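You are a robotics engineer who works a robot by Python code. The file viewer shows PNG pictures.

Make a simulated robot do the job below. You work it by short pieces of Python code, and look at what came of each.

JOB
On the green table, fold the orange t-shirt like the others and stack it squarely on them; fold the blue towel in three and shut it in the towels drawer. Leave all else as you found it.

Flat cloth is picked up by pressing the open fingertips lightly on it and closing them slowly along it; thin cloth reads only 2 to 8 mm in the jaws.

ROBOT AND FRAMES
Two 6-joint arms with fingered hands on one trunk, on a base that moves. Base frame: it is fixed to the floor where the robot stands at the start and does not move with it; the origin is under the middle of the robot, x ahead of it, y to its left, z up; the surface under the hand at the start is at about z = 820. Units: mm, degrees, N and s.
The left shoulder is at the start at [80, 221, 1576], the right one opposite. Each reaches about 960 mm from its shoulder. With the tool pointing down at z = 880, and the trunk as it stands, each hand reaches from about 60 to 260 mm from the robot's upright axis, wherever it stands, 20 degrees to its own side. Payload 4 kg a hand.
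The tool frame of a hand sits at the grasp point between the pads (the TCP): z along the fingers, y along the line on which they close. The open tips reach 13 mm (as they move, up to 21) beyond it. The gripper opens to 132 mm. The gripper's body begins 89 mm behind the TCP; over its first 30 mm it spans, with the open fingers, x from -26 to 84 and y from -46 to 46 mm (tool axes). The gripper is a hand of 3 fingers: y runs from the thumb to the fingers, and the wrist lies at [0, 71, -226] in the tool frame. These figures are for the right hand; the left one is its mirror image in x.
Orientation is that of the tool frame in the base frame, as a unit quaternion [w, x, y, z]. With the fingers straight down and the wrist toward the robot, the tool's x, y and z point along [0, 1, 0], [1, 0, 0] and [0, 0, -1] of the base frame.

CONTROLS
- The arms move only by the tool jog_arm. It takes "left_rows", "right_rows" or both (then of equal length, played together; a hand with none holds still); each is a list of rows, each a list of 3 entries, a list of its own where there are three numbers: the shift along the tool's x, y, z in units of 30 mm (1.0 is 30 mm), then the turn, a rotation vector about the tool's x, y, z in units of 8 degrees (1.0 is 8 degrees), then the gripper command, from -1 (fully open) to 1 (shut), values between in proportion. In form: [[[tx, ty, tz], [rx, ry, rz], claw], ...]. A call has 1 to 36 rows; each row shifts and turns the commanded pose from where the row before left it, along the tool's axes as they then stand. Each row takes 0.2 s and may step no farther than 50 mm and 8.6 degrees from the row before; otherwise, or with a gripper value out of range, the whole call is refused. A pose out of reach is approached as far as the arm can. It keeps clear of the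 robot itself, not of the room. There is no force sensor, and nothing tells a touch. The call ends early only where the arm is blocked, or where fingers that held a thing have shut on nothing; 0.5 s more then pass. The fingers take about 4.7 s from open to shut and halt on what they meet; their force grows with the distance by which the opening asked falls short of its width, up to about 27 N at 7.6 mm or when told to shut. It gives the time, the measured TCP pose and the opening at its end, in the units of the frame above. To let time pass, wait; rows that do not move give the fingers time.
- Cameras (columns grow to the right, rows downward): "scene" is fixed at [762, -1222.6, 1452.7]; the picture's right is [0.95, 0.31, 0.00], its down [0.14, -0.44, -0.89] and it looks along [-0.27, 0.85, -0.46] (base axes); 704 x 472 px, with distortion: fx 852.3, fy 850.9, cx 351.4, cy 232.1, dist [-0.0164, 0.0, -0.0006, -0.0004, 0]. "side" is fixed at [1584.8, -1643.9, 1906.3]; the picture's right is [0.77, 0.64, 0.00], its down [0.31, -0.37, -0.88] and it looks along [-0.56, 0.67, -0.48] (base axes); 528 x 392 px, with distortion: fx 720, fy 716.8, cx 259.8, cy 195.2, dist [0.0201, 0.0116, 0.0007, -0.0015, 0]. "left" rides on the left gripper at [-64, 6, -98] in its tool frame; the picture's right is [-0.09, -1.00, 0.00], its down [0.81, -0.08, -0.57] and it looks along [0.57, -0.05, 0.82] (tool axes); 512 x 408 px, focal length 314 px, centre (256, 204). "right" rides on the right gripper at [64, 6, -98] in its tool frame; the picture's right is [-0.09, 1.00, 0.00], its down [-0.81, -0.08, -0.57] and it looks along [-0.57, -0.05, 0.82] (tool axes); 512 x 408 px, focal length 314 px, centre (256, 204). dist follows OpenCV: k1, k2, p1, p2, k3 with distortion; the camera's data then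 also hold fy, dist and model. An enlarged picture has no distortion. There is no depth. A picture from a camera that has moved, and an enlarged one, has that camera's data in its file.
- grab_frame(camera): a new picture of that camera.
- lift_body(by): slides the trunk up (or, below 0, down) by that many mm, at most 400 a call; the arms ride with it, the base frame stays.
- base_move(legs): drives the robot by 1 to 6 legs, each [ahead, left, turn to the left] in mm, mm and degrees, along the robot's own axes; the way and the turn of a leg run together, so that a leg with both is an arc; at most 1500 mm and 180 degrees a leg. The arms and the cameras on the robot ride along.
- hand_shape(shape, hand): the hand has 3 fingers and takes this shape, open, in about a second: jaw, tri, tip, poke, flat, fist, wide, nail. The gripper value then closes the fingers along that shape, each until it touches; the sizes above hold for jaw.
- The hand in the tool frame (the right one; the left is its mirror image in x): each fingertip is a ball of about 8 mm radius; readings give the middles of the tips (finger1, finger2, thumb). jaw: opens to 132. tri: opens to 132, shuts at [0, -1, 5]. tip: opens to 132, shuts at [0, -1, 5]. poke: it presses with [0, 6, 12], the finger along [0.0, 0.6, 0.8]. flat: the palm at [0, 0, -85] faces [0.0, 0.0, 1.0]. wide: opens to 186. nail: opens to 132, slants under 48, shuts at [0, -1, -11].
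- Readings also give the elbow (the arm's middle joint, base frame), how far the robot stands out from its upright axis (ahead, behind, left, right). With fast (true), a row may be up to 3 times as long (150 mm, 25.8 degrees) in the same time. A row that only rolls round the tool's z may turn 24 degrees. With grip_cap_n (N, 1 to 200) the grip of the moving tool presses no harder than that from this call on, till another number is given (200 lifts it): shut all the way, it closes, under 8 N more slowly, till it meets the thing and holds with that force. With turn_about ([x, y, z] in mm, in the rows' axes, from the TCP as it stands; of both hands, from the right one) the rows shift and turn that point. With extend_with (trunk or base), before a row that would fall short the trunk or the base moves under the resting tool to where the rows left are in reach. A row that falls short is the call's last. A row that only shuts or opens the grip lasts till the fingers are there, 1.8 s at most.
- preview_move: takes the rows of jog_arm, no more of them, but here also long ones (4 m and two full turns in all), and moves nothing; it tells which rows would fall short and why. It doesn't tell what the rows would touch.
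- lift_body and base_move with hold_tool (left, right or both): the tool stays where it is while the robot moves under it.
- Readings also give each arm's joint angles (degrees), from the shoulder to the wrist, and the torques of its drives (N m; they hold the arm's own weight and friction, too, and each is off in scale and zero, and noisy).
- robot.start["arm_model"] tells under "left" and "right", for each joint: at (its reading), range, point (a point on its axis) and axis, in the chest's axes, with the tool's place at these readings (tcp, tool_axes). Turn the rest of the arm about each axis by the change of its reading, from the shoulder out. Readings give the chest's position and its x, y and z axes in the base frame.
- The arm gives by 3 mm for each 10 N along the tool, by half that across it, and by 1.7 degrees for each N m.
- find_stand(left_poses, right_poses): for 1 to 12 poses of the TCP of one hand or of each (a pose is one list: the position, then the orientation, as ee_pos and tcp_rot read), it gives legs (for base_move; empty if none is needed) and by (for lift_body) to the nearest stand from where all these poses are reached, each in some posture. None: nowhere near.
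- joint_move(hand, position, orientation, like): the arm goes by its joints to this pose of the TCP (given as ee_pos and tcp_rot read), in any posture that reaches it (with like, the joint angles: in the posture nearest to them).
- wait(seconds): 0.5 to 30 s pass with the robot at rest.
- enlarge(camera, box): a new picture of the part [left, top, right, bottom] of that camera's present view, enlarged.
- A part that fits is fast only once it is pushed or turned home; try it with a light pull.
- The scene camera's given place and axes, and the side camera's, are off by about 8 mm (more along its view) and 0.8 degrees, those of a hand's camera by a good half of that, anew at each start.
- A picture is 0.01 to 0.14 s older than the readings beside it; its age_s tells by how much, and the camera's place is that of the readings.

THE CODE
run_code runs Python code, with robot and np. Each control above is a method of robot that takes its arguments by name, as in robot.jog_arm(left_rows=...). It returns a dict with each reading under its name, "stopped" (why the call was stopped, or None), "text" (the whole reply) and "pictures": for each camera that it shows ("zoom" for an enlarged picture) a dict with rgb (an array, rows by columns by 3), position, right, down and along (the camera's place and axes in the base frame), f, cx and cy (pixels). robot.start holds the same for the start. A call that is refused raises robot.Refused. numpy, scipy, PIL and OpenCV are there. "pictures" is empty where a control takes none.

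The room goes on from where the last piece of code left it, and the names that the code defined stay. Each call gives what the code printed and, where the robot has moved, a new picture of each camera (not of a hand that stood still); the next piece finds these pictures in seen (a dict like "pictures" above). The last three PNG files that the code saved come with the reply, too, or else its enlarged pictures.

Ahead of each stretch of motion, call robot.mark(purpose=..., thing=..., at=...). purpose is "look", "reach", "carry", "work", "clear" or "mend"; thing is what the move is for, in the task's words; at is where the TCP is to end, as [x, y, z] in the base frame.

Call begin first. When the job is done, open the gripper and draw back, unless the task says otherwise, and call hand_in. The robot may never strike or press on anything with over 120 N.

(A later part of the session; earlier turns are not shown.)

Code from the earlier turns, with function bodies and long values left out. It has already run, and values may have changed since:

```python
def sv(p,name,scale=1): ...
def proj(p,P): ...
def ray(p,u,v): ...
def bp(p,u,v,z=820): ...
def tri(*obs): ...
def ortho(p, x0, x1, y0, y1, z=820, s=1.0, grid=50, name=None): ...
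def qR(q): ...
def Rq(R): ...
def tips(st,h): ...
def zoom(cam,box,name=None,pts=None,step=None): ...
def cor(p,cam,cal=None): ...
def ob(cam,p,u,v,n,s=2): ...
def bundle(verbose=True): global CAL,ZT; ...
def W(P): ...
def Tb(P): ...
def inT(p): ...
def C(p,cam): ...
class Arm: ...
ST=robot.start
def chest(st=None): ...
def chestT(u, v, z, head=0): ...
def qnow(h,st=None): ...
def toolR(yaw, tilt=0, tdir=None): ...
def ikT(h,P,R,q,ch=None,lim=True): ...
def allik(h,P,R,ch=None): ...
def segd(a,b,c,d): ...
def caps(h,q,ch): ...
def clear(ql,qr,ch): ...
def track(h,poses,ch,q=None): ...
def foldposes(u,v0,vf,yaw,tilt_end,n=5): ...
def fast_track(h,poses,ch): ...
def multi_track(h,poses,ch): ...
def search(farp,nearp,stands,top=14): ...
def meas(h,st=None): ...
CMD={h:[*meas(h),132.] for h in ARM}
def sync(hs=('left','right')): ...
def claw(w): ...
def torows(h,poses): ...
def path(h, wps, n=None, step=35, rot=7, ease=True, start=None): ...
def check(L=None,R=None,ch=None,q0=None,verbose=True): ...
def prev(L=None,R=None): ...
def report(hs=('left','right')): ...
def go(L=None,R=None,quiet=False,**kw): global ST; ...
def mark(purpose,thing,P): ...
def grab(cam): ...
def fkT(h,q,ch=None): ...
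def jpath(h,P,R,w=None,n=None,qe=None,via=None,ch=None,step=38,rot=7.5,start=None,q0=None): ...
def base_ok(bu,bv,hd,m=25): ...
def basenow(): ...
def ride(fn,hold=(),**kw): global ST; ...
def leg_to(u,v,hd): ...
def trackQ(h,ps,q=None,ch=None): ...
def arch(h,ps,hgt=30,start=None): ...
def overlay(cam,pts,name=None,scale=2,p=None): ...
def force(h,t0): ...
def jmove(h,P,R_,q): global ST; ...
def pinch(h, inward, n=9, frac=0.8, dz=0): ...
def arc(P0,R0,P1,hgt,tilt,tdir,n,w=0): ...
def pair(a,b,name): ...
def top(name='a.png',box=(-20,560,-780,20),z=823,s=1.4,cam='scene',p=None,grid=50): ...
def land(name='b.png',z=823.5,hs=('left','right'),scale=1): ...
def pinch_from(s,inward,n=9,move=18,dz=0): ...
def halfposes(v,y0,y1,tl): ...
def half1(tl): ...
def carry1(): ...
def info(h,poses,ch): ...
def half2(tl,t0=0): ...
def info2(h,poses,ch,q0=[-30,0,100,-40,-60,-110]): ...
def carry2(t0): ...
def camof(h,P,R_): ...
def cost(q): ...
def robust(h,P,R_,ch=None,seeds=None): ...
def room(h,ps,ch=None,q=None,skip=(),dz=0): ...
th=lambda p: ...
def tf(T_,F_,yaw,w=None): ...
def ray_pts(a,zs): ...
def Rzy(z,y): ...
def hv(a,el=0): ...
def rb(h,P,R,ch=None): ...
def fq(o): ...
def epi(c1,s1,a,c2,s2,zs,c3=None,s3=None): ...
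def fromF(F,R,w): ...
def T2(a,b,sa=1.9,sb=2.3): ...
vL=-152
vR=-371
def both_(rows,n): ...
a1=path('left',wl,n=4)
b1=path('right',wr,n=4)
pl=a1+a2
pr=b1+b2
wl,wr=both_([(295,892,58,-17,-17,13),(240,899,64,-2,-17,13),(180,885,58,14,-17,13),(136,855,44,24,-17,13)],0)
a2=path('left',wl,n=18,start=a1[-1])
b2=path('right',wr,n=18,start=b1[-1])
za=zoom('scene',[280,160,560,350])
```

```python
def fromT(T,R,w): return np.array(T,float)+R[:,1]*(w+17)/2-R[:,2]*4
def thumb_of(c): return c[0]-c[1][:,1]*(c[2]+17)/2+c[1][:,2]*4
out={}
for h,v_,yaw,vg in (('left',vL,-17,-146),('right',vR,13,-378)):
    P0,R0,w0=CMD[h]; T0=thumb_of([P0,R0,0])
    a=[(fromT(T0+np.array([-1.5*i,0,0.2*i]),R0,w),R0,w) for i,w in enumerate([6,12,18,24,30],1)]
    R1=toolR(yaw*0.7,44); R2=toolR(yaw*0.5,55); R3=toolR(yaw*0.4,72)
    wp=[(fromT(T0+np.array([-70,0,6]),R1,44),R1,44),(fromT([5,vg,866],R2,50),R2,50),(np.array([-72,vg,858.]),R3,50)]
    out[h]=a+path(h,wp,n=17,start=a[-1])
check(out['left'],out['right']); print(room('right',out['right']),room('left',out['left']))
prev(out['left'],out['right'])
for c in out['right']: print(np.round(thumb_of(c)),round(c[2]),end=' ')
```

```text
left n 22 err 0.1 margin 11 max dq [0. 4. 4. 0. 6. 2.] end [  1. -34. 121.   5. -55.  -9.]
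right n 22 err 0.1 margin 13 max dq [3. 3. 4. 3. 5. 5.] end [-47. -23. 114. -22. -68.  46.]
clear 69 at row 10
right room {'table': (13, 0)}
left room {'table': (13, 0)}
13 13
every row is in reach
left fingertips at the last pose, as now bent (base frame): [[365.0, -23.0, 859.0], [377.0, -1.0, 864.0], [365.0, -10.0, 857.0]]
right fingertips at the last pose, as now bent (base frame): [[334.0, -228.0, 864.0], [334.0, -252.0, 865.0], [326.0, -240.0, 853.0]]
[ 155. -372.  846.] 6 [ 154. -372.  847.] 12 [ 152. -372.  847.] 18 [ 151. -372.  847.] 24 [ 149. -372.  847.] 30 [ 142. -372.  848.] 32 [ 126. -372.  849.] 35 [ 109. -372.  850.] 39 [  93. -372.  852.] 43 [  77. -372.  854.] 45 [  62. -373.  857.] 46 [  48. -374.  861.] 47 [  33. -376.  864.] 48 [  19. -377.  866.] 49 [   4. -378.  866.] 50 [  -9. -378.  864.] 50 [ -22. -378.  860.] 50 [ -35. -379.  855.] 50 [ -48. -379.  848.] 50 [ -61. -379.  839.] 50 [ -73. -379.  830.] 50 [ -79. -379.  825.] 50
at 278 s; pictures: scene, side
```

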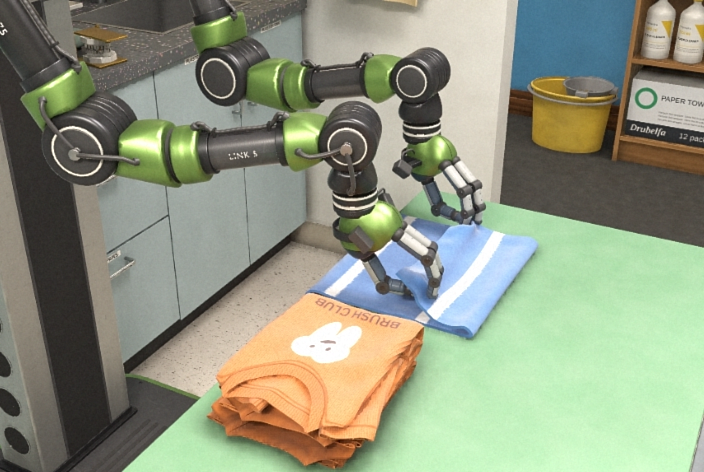

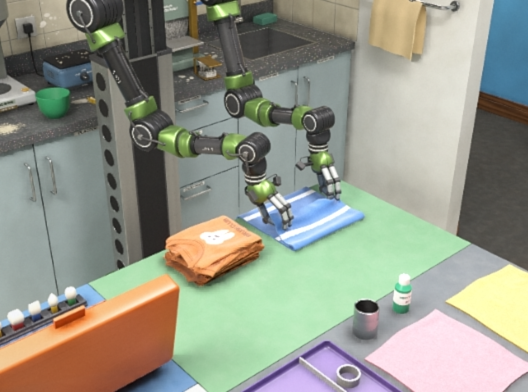

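```python
mark('clear','blue towel',out['left'][-1][0])
r=go(L=out['left'][:8],R=out['right'][:8])
report()
za=zoom('scene',[280,160,560,350]); sv(za,'b.png',1.8)
```

```text
left at [ 105.8 -154.6  870.8] off [ 0.2  0.5 -0.5] rot off 0.1 w 36.5 q [  -0.    7.  100.    1. -104.  -14.] tipz [885.6 885.2 848.1]
right at [ 127.2 -367.9  871.5] off [ 0.6  0.7 -0.9] rot off 0.3 w 38.4 q [ -22.   16.   89.   -1. -101.   11.] tipz [887.2 885.6 848.9]
left at [ 105.8 -154.6  870.8] off [ 0.2  0.5 -0.5] rot off 0.1 w 36.5 q [  -0.    7.  100.    1. -104.  -14.] tipz [885.6 885.2 848.1]
right at [ 127.2 -367.9  871.5] off [ 0.6  0.7 -0.9] rot off 0.3 w 38.4 q [ -22.   16.   89.   -1. -101.   11.] tipz [887.2 885.6 848.9]
at 280 s; pictures: scene, right, left, side, b.png
```

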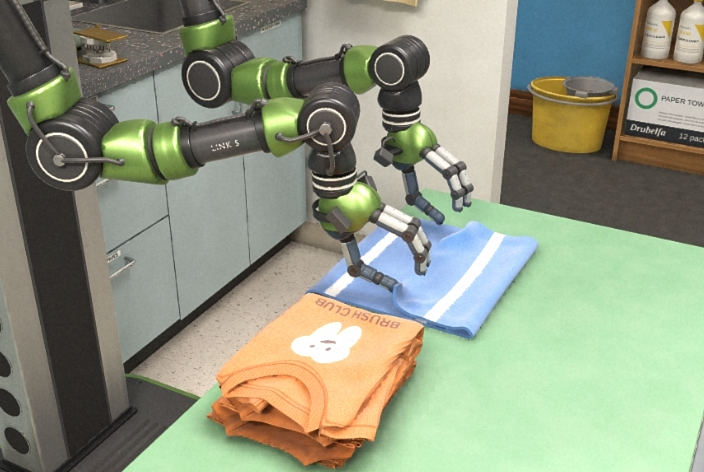

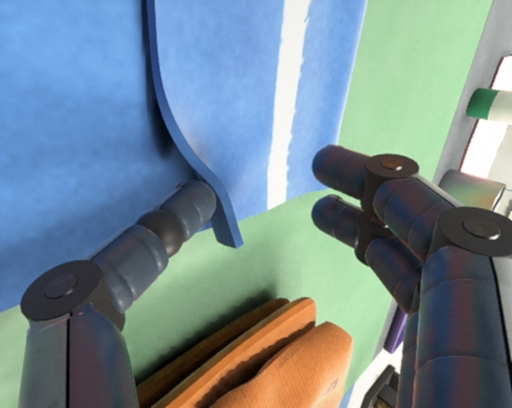

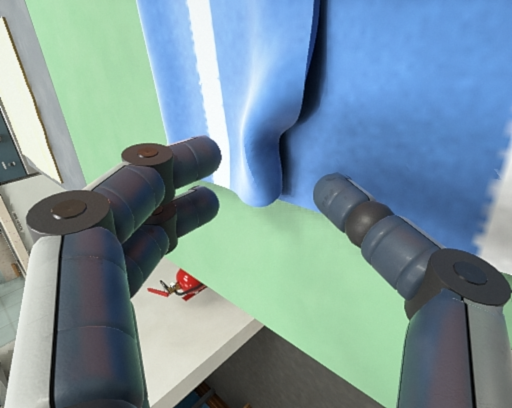

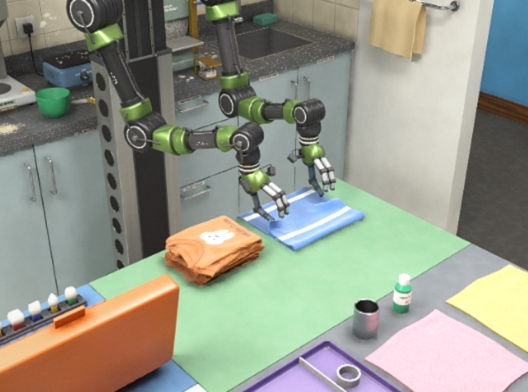

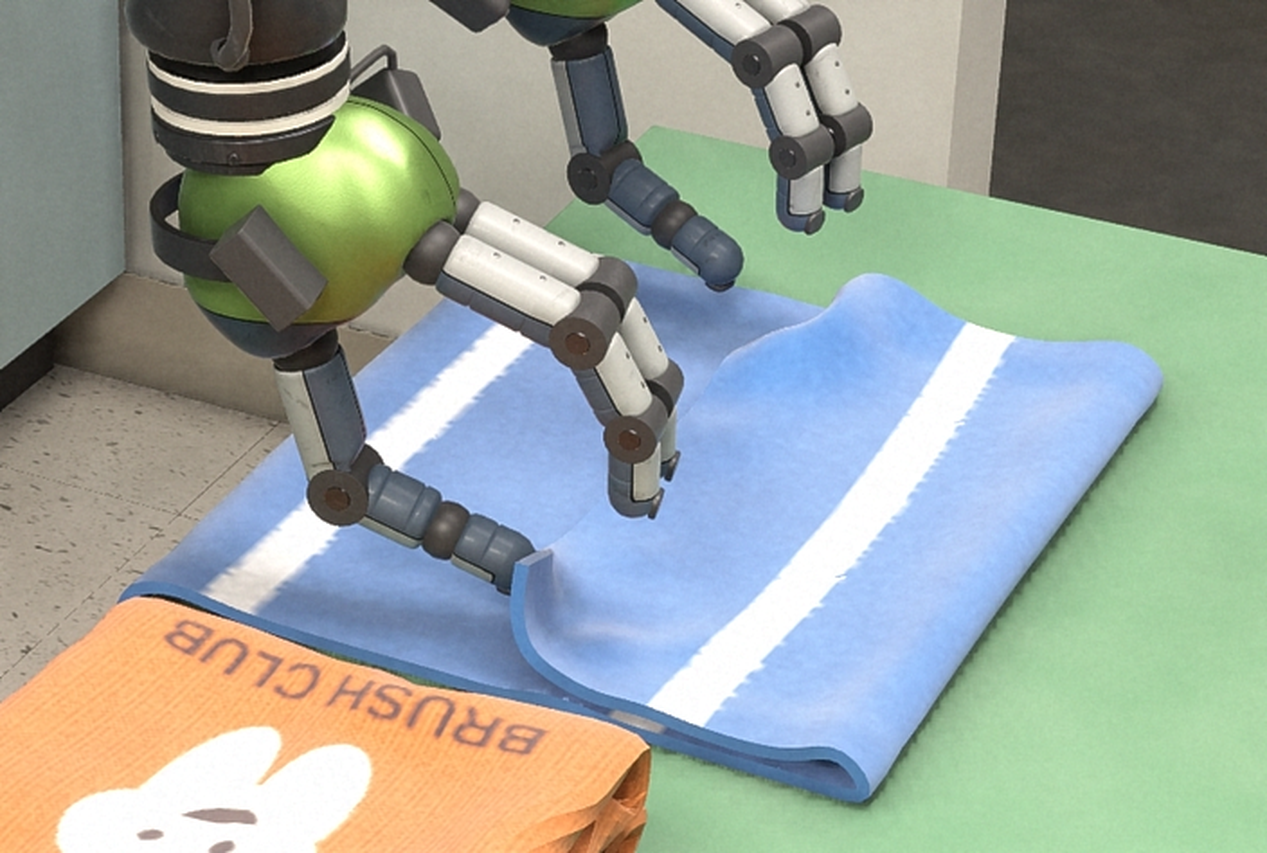

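```python
za=zoom('scene',[430,200,510,260]); zb=zoom('side',[305,185,355,220]); zc=zoom('left',[200,70,380,230])
sv(za,'a.png',1.3); sv(zb,'b.png',1.6); sv(zc,'c.png',1.6)
ca=C(za,'scene'); cb=C(zb,'side'); cc=C(zc,'left')
```

```text
at 280 s; pictures: a.png, b.png, c.png
```

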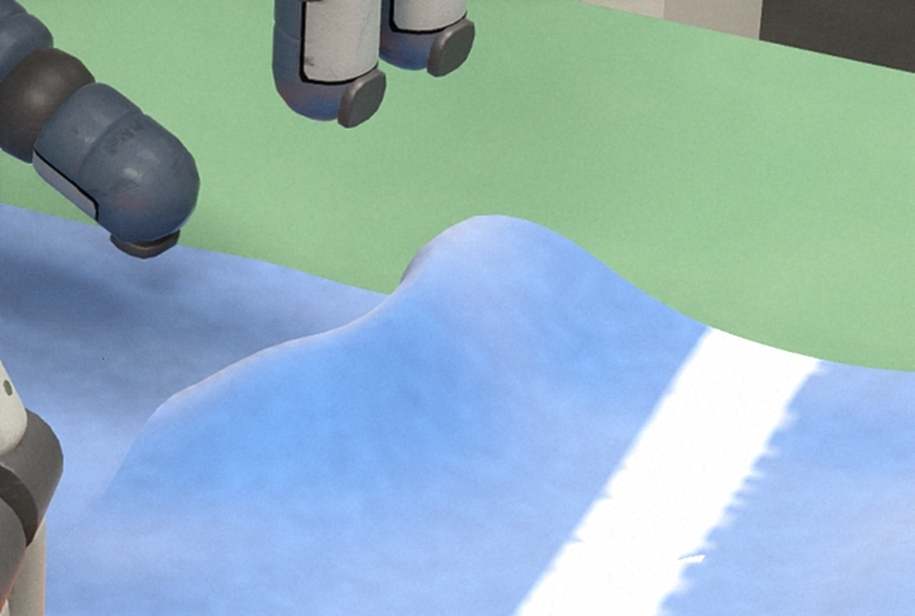

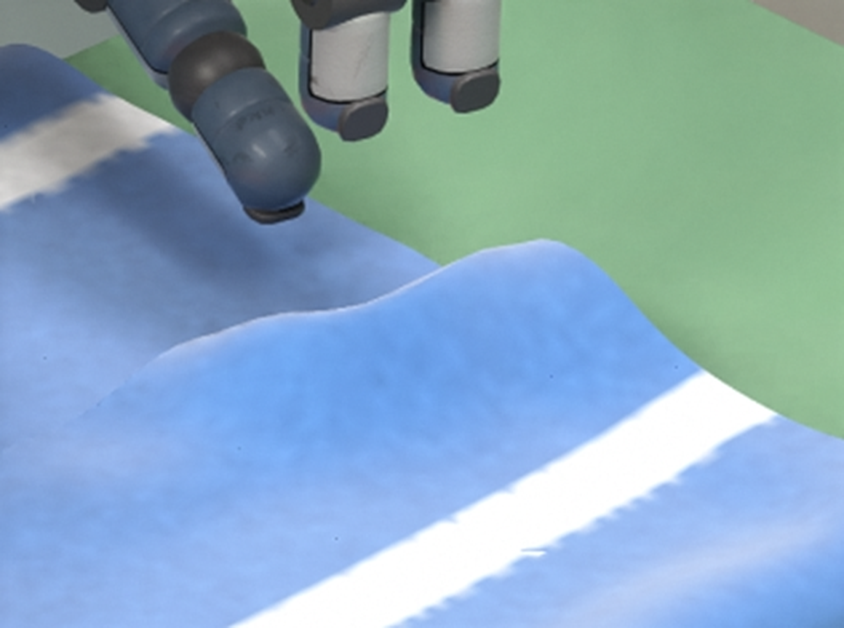

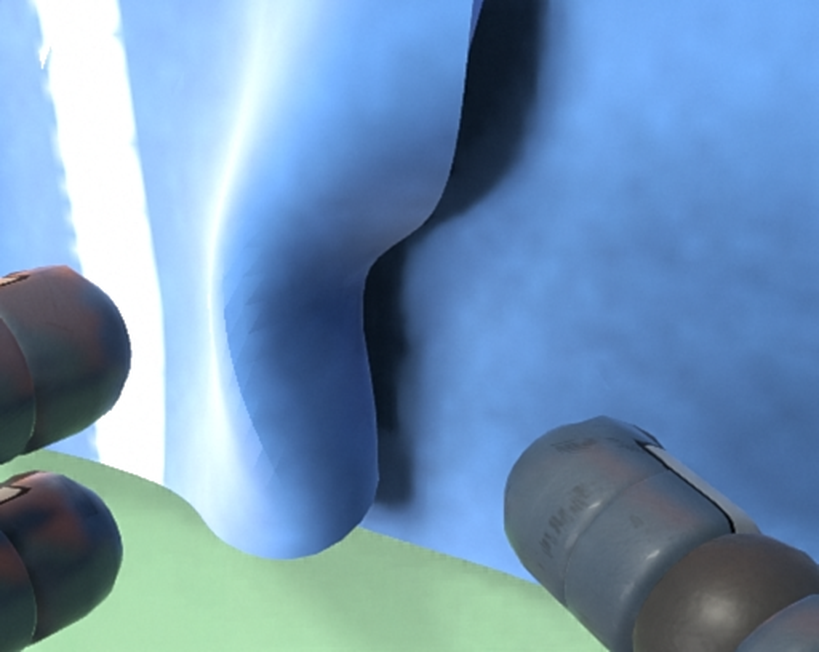

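```python
print('stripe near edge',tri((ca,710/1.3,327/1.3),(cb,705/1.6,372/1.6),(cc,165/1.6,483/1.6)))
print('top',tri((ca,495/1.3,215/1.3),(cb,548/1.6,240/1.6),(cc,275/1.6,557/1.6)))
for a in [(378,490),(366,290),(440,205),(470,50)]:
    print(a,[np.round(bp(cc,a[0]/1.6,a[1]/1.6,z)) for z in (830,838,846)],[np.round(np.array(proj(ca,bp(cc,a[0]/1.6,a[1]/1.6,z))).ravel()[:2]*1.3) for z in (830,838,846)])
print([np.round(Tb(t),1) for t in tips(ST,'left')],[np.round(Tb(t),1) for t in tips(ST,'right')])
```

```text
stripe near edge (array([ 174.03, -127.01,  832.76]), [0.3, 0.3, 0.1])
top (array([ 138.16, -129.16,  844.9 ]), [1.0, 0.9, 0.4])
(378, 490) [array([ 132., -135.,  830.]), array([ 125., -139.,  838.]), array([ 118., -144.,  846.])] [array([431., 307.]), array([382., 264.]), array([332., 220.])]
(366, 290) [array([ 132., -162.,  830.]), array([ 125., -165.,  838.]), array([ 118., -168.,  846.])] [array([369., 382.]), array([323., 333.]), array([276., 285.])]
(440, 205) [array([ 120., -174.,  830.]), array([ 114., -176.,  838.]), array([ 108., -178.,  846.])] [array([267., 397.]), array([227., 347.]), array([187., 297.])]
(470, 50) [array([ 115., -191.,  830.]), array([ 110., -192.,  838.]), array([ 104., -193.,  846.])] [array([196., 437.]), array([161., 385.]), array([125., 332.])]
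[array([ 124.6, -171.4,  885.6]), array([ 131. , -149. ,  885.2]), array([  90.2, -150. ,  848.1])] [array([ 147.7, -351.1,  887.2]), array([ 151.1, -375.7,  885.6]), array([ 109.6, -370.6,  848.9])]
at 280 s; pictures: none, as the robot has not moved
```

```python
Pl,Rl,wl_=CMD['left']; Pr,Rr,wr_=CMD['right']
offL=Tb(tips(ST,'left')[2])-Pl; print(offL)
Tl=[(103,-146,840),(114,-143,835.5),(120,-142,835),(124,-142,836),(126,-142,840),(127,-142,846),(127,-142,852),(125,-142,858),(116,-143,861),(103,-145,861)]
pl=[(np.array(t,float)-offL,Rl,wl_) for t in Tl]
pr=path('right',[(Pr+np.array([-26,0,-3]),Rr,wr_)],n=10)
check(pl,pr); print(room('left',pl))
mark('work','blue towel',pl[6][0])
r=go(L=pl,R=pr)
report()
za=zoom('scene',[280,160,560,350]); sv(za,'b.png',1.8)
```

```text
[-15.36   5.09 -23.21]
left n 10 err 0.2 margin 10 max dq [0. 2. 4. 0. 2. 0.] end [   0.   10.   99.    1. -105.  -14.]
right n 10 err 0.0 margin 14 max dq [0. 0. 1. 0. 0. 0.] end [ -23.   12.   93.   -1. -101.   12.]
clear 74 at row 0
left room {'table': (14, 2)}
14
left at [ 118.7 -149.2  883.8] off [ 0.3  0.9 -0.4] rot off 0.2 w 36.5 q [   0.   10.  100.    1. -105.  -14.] tipz [898.6 898.1 861.2]
right at [ 101.4 -368.1  869. ] off [ 0.9  0.5 -0.4] rot off 0.3 w 38.4 q [ -24.   12.   94.   -1. -102.   12.] tipz [884.7 883.1 846.4]
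left at [ 118.7 -149.2  883.8] off [ 0.3  0.9 -0.4] rot off 0.2 w 36.5 q [   0.   10.  100.    1. -105.  -14.] tipz [898.6 898.1 861.2]
right at [ 101.4 -368.1  869. ] off [ 0.9  0.5 -0.4] rot off 0.3 w 38.4 q [ -24.   12.   94.   -1. -102.   12.] tipz [884.7 883.1 846.4]
at 283 s; pictures: scene, right, left, side, b.png
```

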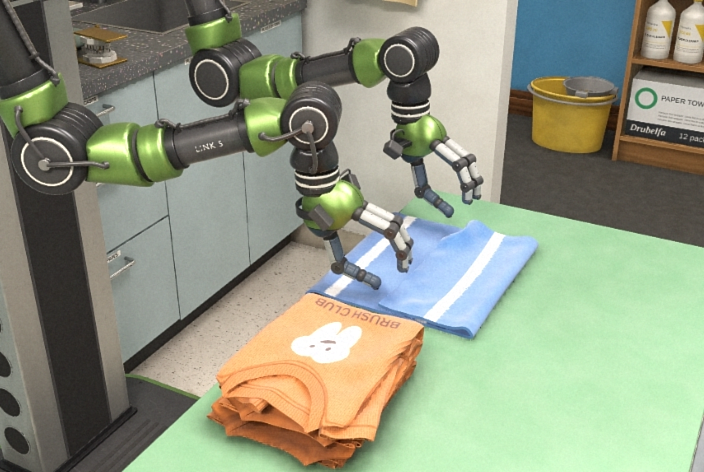

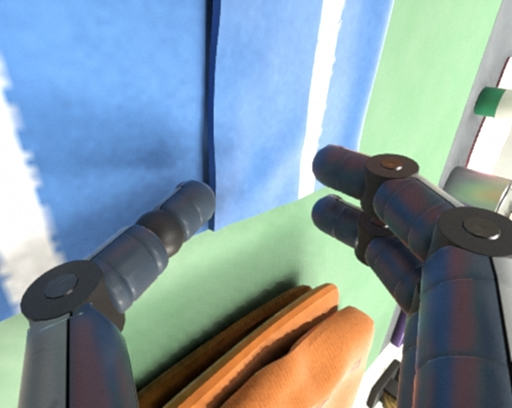

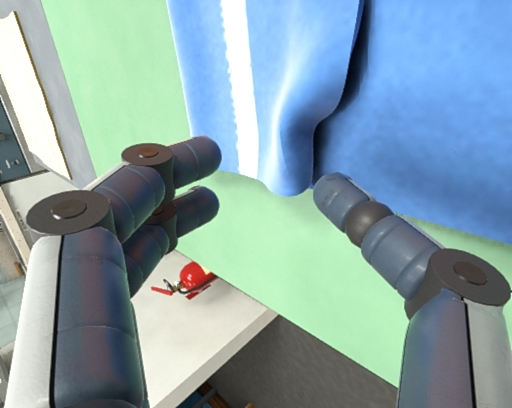

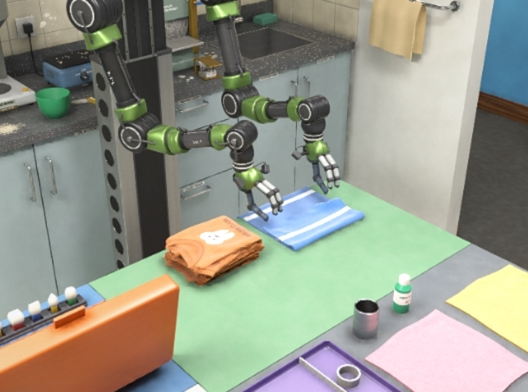

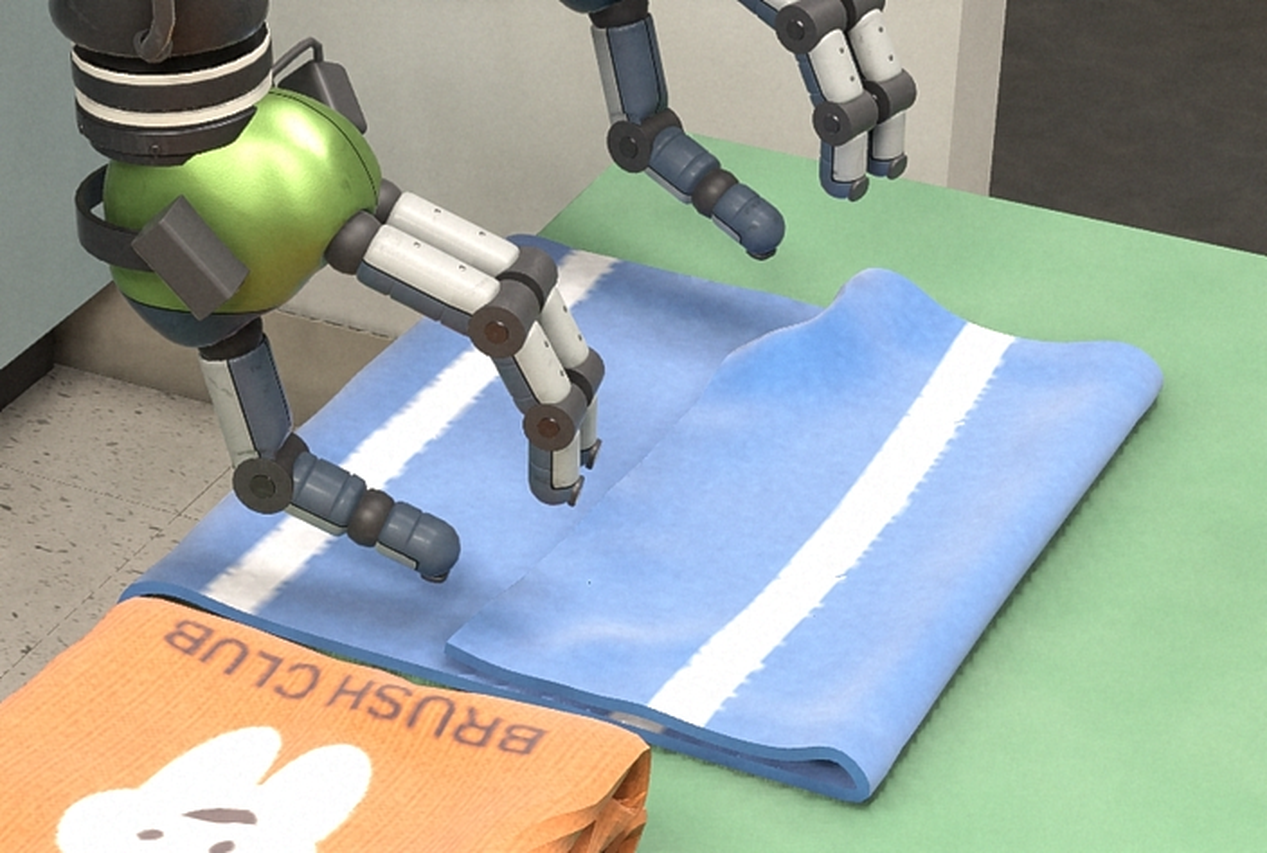

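```python
za=zoom('scene',[430,200,510,260]); zc=zoom('left',[220,50,400,220])
sv(za,'a.png',1.3); sv(zc,'c.png',1.6)
ca=C(za,'scene'); cc=C(zc,'left')
print(cc.keys() if hasattr(cc,'keys') else type(cc))
print(Tb(np.array(zc['position'])))
```

```text
dict_keys(['position', 'right', 'down', 'along', 'f', 'cx', 'cy', 'age_s', 'rgb'])
[  41.13 -195.98  958.8 ]
at 283 s; pictures: a.png, c.png
```

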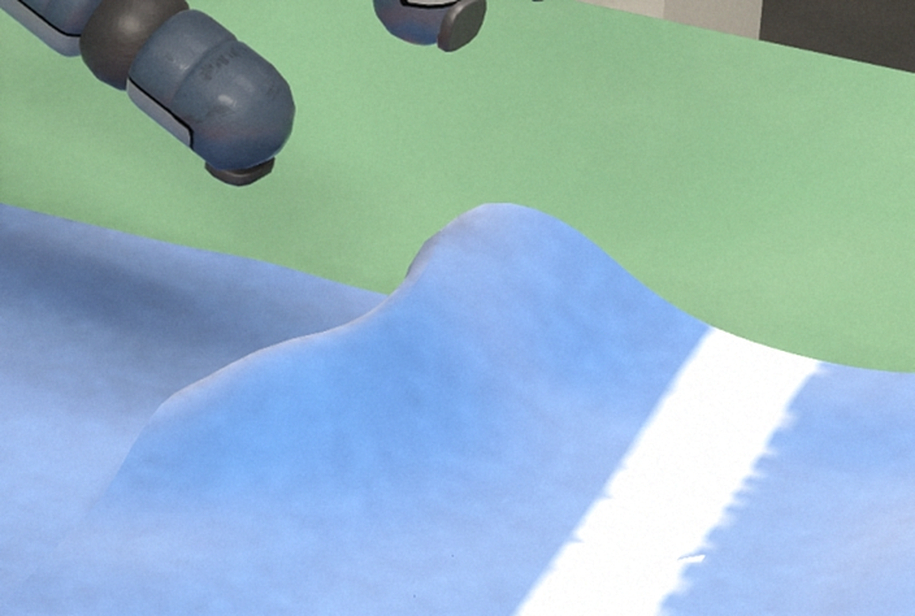

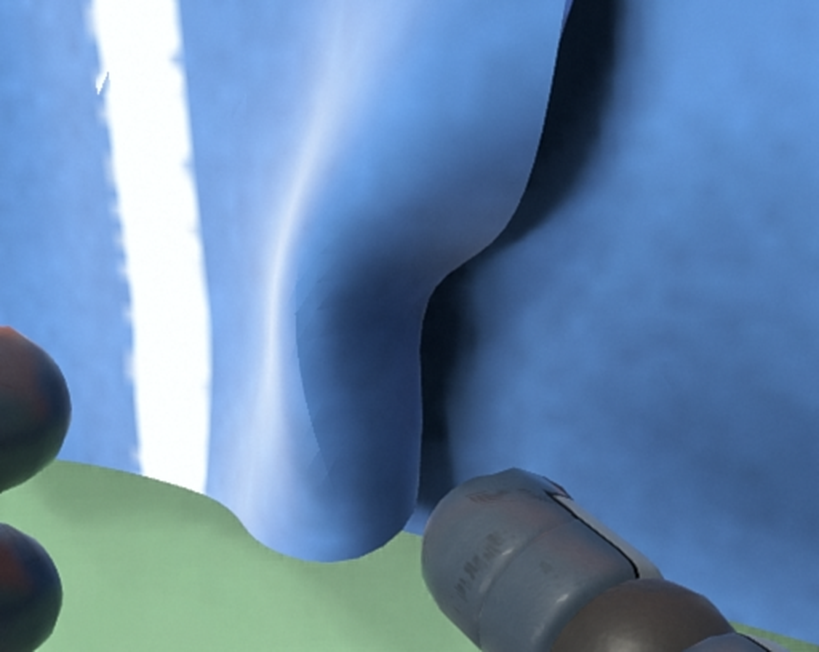

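```python
Pl,Rl,wl_=CMD['left']
tl_=np.array(ST['left_fingertips'][2]); print(tl_)
def atT(T,R,t=tl_): return np.array(T,float)-R@t
RU=toolR(-82,46)
wp=[(atT([112,-112,860],toolR(-45,45)),toolR(-45,45),wl_),(atT([141,-96,838],RU),RU,wl_)]
pl=path('left',wp,n=12)
check(pl,None); print(room('left',pl)); prev(pl,None)
```

```text
[  0.6 -27.4   5.1]
left n 12 err 0.2 margin 10 max dq [2. 3. 5. 1. 2. 8.] end [ 13.  30.  65.   6. -95. -94.]
clear 79 at row 0
left room {'table': (17, 11)}
17
every row is in reach
left fingertips at the last pose, as now bent (base frame): [[571.0, -35.0, 877.0], [595.0, -36.0, 876.0], [584.0, 3.0, 837.0]]
at 283 s; pictures: scene, side
```

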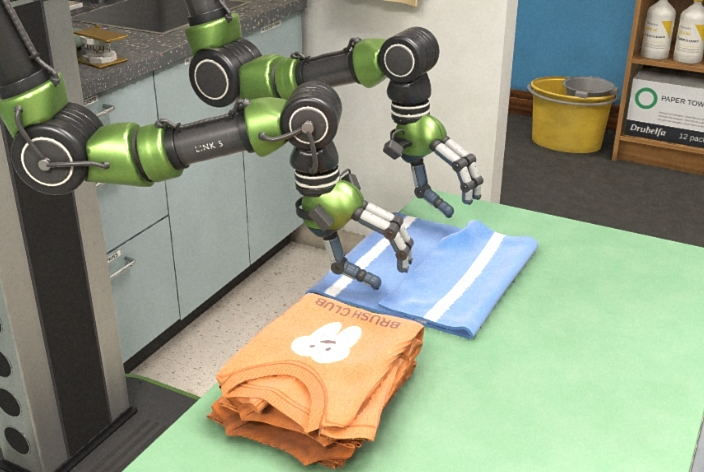

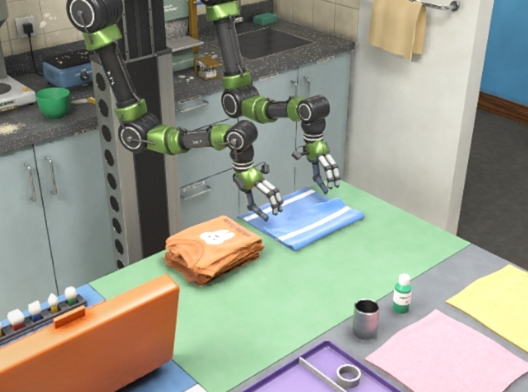

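```python
mark('mend','blue towel',pl[-1][0])
r=go(L=pl)
report()
zc=zoom('left',[200,70,400,250]); sv(zc,'c.png',1.8); cc=C(zc,'left')
print(Tb(np.array(zc['position'])),[np.round(Tb(t),1) for t in tips(ST,'left')])
```

```text
left at [ 142.3 -110.5  861.1] off [-0.2  0.8 -0.2] rot off 0.3 w 36.5 q [ 13.  29.  66.   6. -96. -95.] tipz [876.8 876.2 837.8]
left at [ 142.3 -110.5  861.1] off [-0.2  0.8 -0.2] rot off 0.3 w 36.5 q [ 13.  29.  66.   6. -96. -95.] tipz [876.8 876.2 837.8]
right at [ 101.5 -367.9  869.2] off [ 1.   0.7 -0.2] rot off 0.4 w 38.4 q [ -24.   12.   94.   -1. -102.   12.] tipz [885.  883.4 846.6]
[ 70.06 -53.51 933.9 ] [array([ 133.7, -133.7,  876.8]), array([ 156.9, -131.3,  876.2]), array([140.7, -95.2, 837.8])]
at 286 s; pictures: scene, left, side, c.png
```

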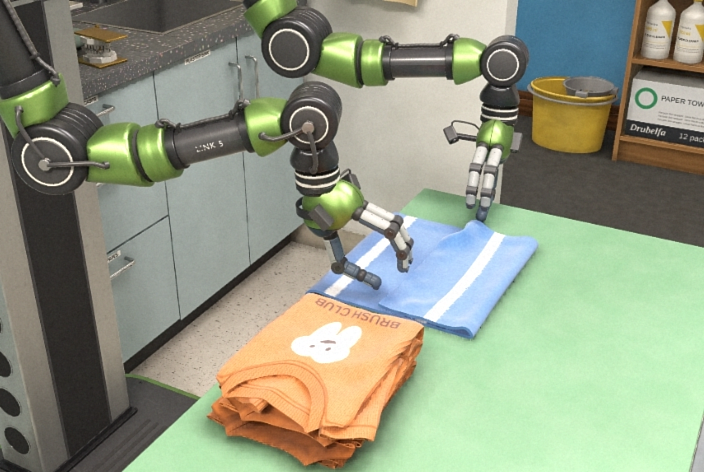

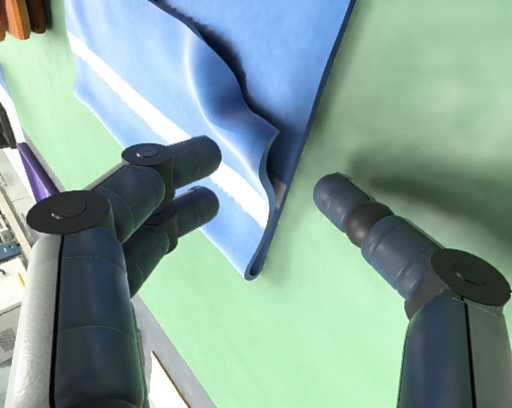

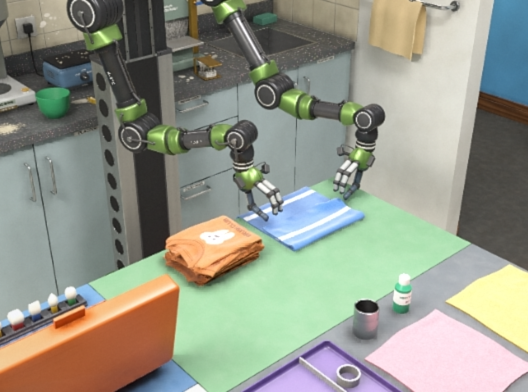

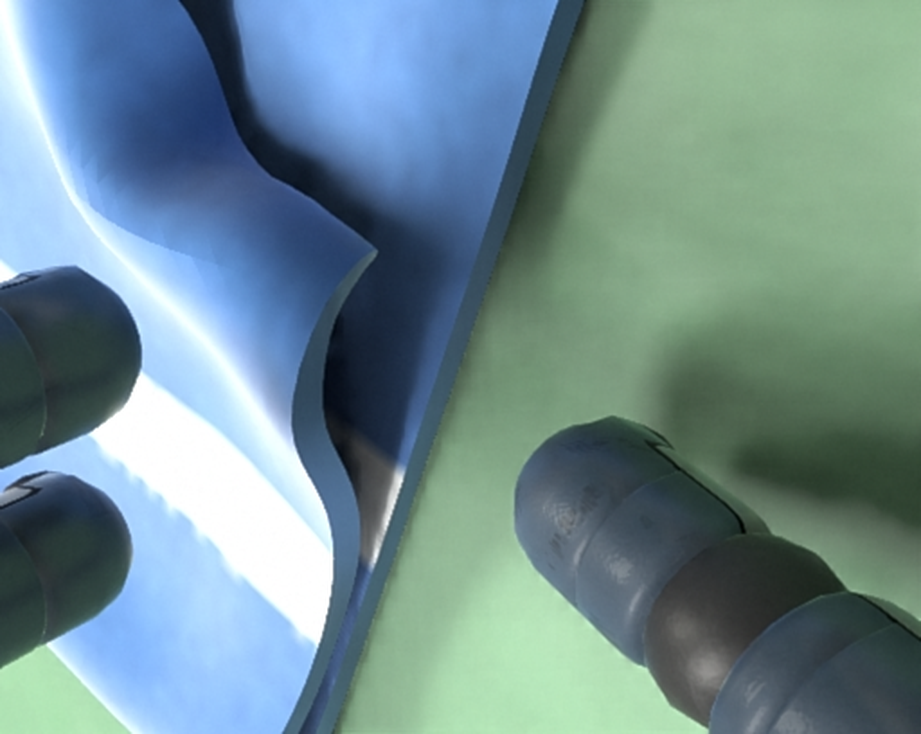

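```python
o=np.array(cc['position'],float)
def onv(c,px,py,v0):
    p1=bp(c,px,py,830); o=np.array(c['position'],float); d_=p1-o
    return o+d_*((v0-o[1])/d_[1])
print('tip',[np.round(bp(cc,377/1.8,252/1.8,z),1) for z in (826,830,834)])
for a in [(340,305),(325,360),(325,420),(350,470),(358,530)]:
    print(a,[np.round(onv(cc,a[0]/1.8,a[1]/1.8,v0),1) for v0 in (-127,-131,-135)])
print('lower edge top',[np.round(bp(cc,a[0]/1.8,a[1]/1.8,825.5),1) for a in [(490,220),(405,470)]])
for a in [(270,175),(235,130),(185,5)]: print(a,[np.round(bp(cc,a[0]/1.8,a[1]/1.8,z),1) for z in (826,832,838)])
```

```text
tip [array([ 137.3, -137.5,  826. ]), array([ 134.8, -134.5,  830. ]), array([ 132.4, -131.6,  834. ])]
(340, 305) [array([ 134. , -127. ,  844.1]), array([ 137.6, -131. ,  838.9]), array([ 141.3, -135. ,  833.7])]
(325, 360) [array([ 140.9, -127. ,  844.3]), array([ 145. , -131. ,  839.1]), array([ 149. , -135. ,  833.9])]
(325, 420) [array([ 150.1, -127. ,  841.4]), array([ 154.7, -131. ,  836.1]), array([ 159.2, -135. ,  830.7])]
(350, 470) [array([ 160.6, -127. ,  833.7]), array([ 165.7, -131. ,  828. ]), array([ 170.8, -135. ,  822.2])]
(358, 530) [array([ 173.2, -127. ,  828. ]), array([ 179. , -131. ,  821.9]), array([ 184.7, -135. ,  815.9])]
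lower edge top [array([ 126.3, -124. ,  825.5]), array([ 162.1, -124.5,  825.5])]
(270, 175) [array([ 136.6, -157. ,  826. ]), array([ 132.9, -151.5,  832. ]), array([ 129.3, -146.1,  838. ])]
(235, 130) [array([ 134. , -164.5,  826. ]), array([ 130.4, -158.6,  832. ]), array([ 126.9, -152.8,  838. ])]
(185, 5) [array([ 122.8, -177.1,  826. ]), array([ 119.9, -170.6,  832. ]), array([ 116.9, -164.1,  838. ])]
at 286 s; pictures: none, as the robot has not moved
```

```python
Pl,Rl,wl_=CMD['left']
Tl=[(144,-105,836.5),(147,-116,835.5),(147,-125,835.3),(147,-133,835.5),(146.5,-140,836),(146,-146,837.5),(144,-149,842),(139,-150,847),(131,-150,848),(121,-150,847),(111,-149,845),(101,-148,844),(91,-147,844),(83,-146,846)]
pl=[(atT(t,Rl),Rl,wl_) for t in Tl]
check(pl,None)
r=go(L=pl)
report()
za=zoom('scene',[280,160,560,350]); sv(za,'b.png',1.8)
```

```text
left n 14 err 0.2 margin 13 max dq [1. 2. 3. 0. 1. 1.] end [   9.   18.   84.    6. -102.  -89.]
clear 133 at row 14
left at [  83.9 -160.6  868.5] off [-0.6  0.7 -0.8] rot off 0.3 w 36.5 q [   9.   18.   85.    6. -103.  -90.] tipz [884.2 883.6 845.3]
left at [  83.9 -160.6  868.5] off [-0.6  0.7 -0.8] rot off 0.3 w 36.5 q [   9.   18.   85.    6. -103.  -90.] tipz [884.2 883.6 845.3]
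right at [ 101.5 -368.1  869.2] off [ 1.   0.5 -0.2] rot off 0.3 w 38.4 q [ -24.   12.   94.   -1. -102.   12.] tipz [884.9 883.3 846.6]
at 289 s; pictures: scene, left, side, b.png
```

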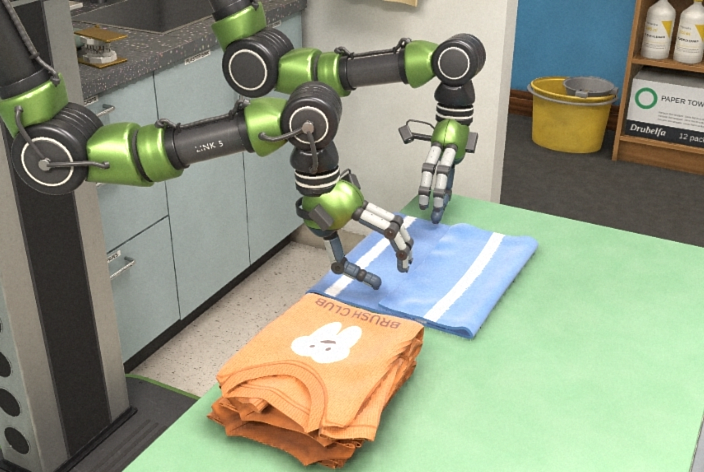

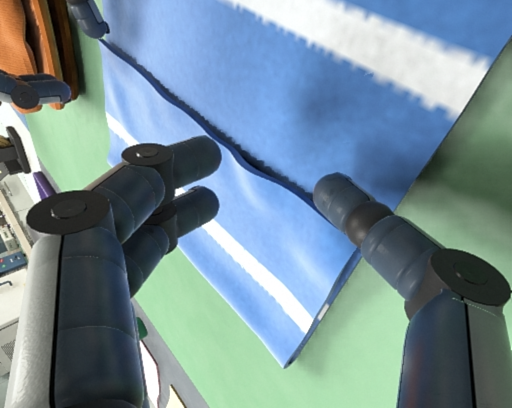

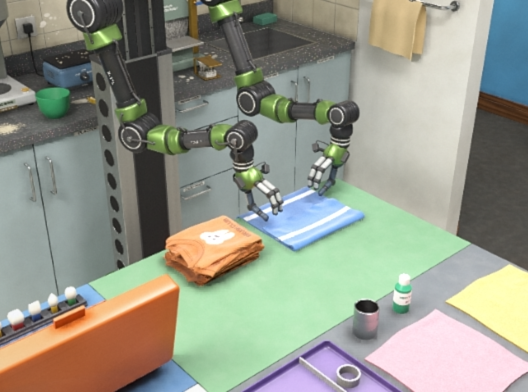

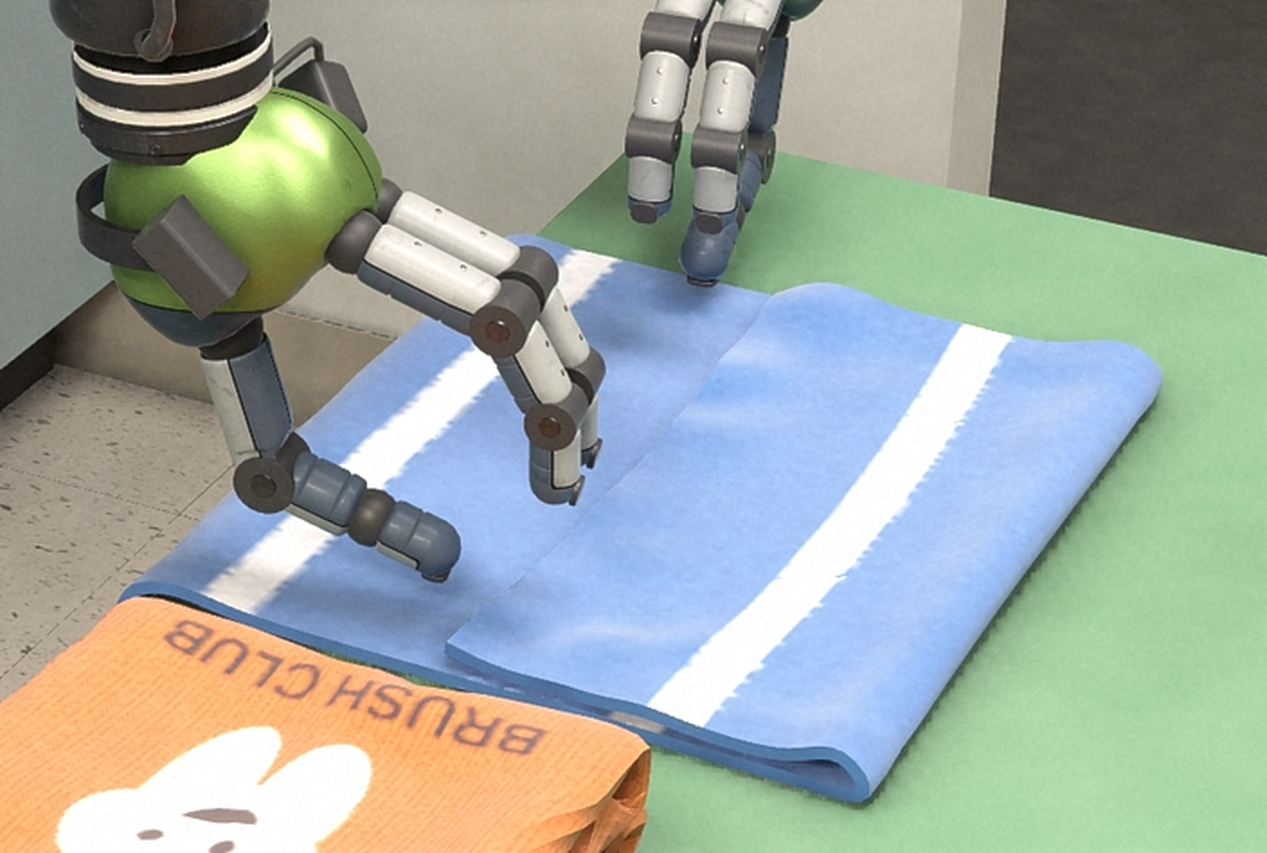

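```python
n=18
pl=path('left',[(np.array([10,-152,885.]),toolR(-42,56),44),(np.array([-72,-146,850.]),toolR(-10,74),46)],n=n)
pr=path('right',[(np.array([15,-375,885.]),toolR(9,55),44),(np.array([-72,-378,850.]),toolR(10,74),46)],n=n)
check(pl,pr); print(room('right',pr),room('left',pl)); 
print([np.round(thumb_of(c)[[0,2]]).tolist() for c in pl])
prev(pl,pr)
```

```text
left n 18 err 0.1 margin 12 max dq [2. 4. 4. 1. 7. 5.] end [  5. -34. 118.  10. -51. -19.]
right n 18 err 0.1 margin 14 max dq [2. 3. 3. 3. 4. 3.] end [-45. -24. 113. -21. -61.  40.]
clear 94 at row 18
right room {'table': (28, 0)}
left room {'table': (27, 0)}
28 27
[[78.0, 849.0], [71.0, 852.0], [62.0, 855.0], [53.0, 856.0], [43.0, 858.0], [34.0, 858.0], [24.0, 858.0], [15.0, 858.0], [5.0, 858.0], [-5.0, 857.0], [-14.0, 855.0], [-23.0, 852.0], [-33.0, 847.0], [-43.0, 842.0], [-53.0, 836.0], [-63.0, 829.0], [-72.0, 822.0], [-77.0, 819.0]]
every row is in reach
left fingertips at the last pose, as now bent (base frame): [[374.0, -26.0, 874.0], [383.0, -4.0, 874.0], [363.0, -10.0, 821.0]]
right fingertips at the last pose, as now bent (base frame): [[340.0, -228.0, 874.0], [341.0, -252.0, 874.0], [324.0, -240.0, 822.0]]
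at 289 s; pictures: scene, side
```

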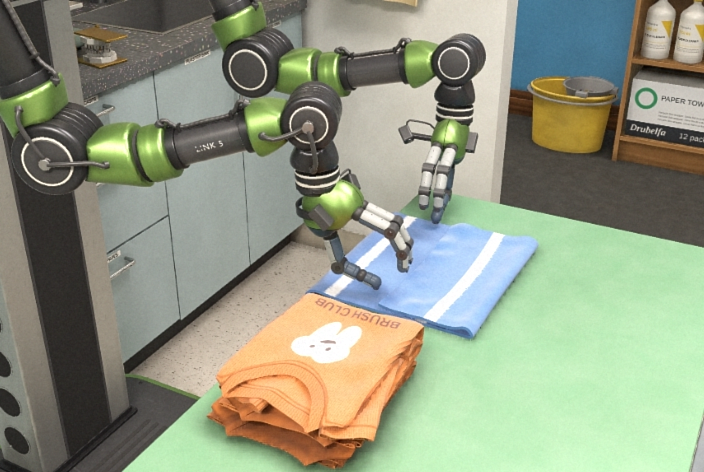

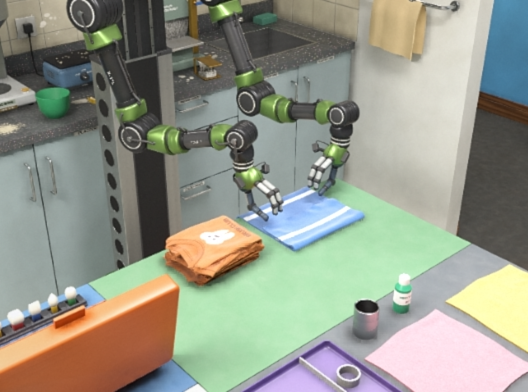

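```python
mark('reach','blue towel',[-16,-146,818])
r=go(L=pl,R=pr)
report()
za=zoom('scene',[280,180,560,350]); sv(za,'a.png',1.6)
zl=grab('left'); zr=grab('right'); sv(zl,'b.png',1.8); sv(zr,'c.png',1.8)
ca=C(za,'scene'); cl=C(zl,'left'); cr=C(zr,'right')
```

```text
left at [ -72.1 -145.9  849.1] off [-0.1  0.1 -0.9] rot off 0.4 w 43.2 q [  6. -34. 118.  12. -52. -21.] tipz [876.  877.9 817.7]
right at [ -71.1 -377.8  849.5] off [ 0.9  0.2 -0.5] rot off 0.2 w 45.1 q [-45. -24. 112. -22. -61.  41.] tipz [876.7 878.2 817.3]
left at [ -72.1 -145.9  849.1] off [-0.1  0.1 -0.9] rot off 0.4 w 43.2 q [  6. -34. 118.  12. -52. -21.] tipz [876.  877.9 817.7]
right at [ -71.1 -377.8  849.5] off [ 0.9  0.2 -0.5] rot off 0.2 w 45.1 q [-45. -24. 112. -22. -61.  41.] tipz [876.7 878.2 817.3]
at 294 s; pictures: scene, right, left, side, a.png, b.png, c.png
```

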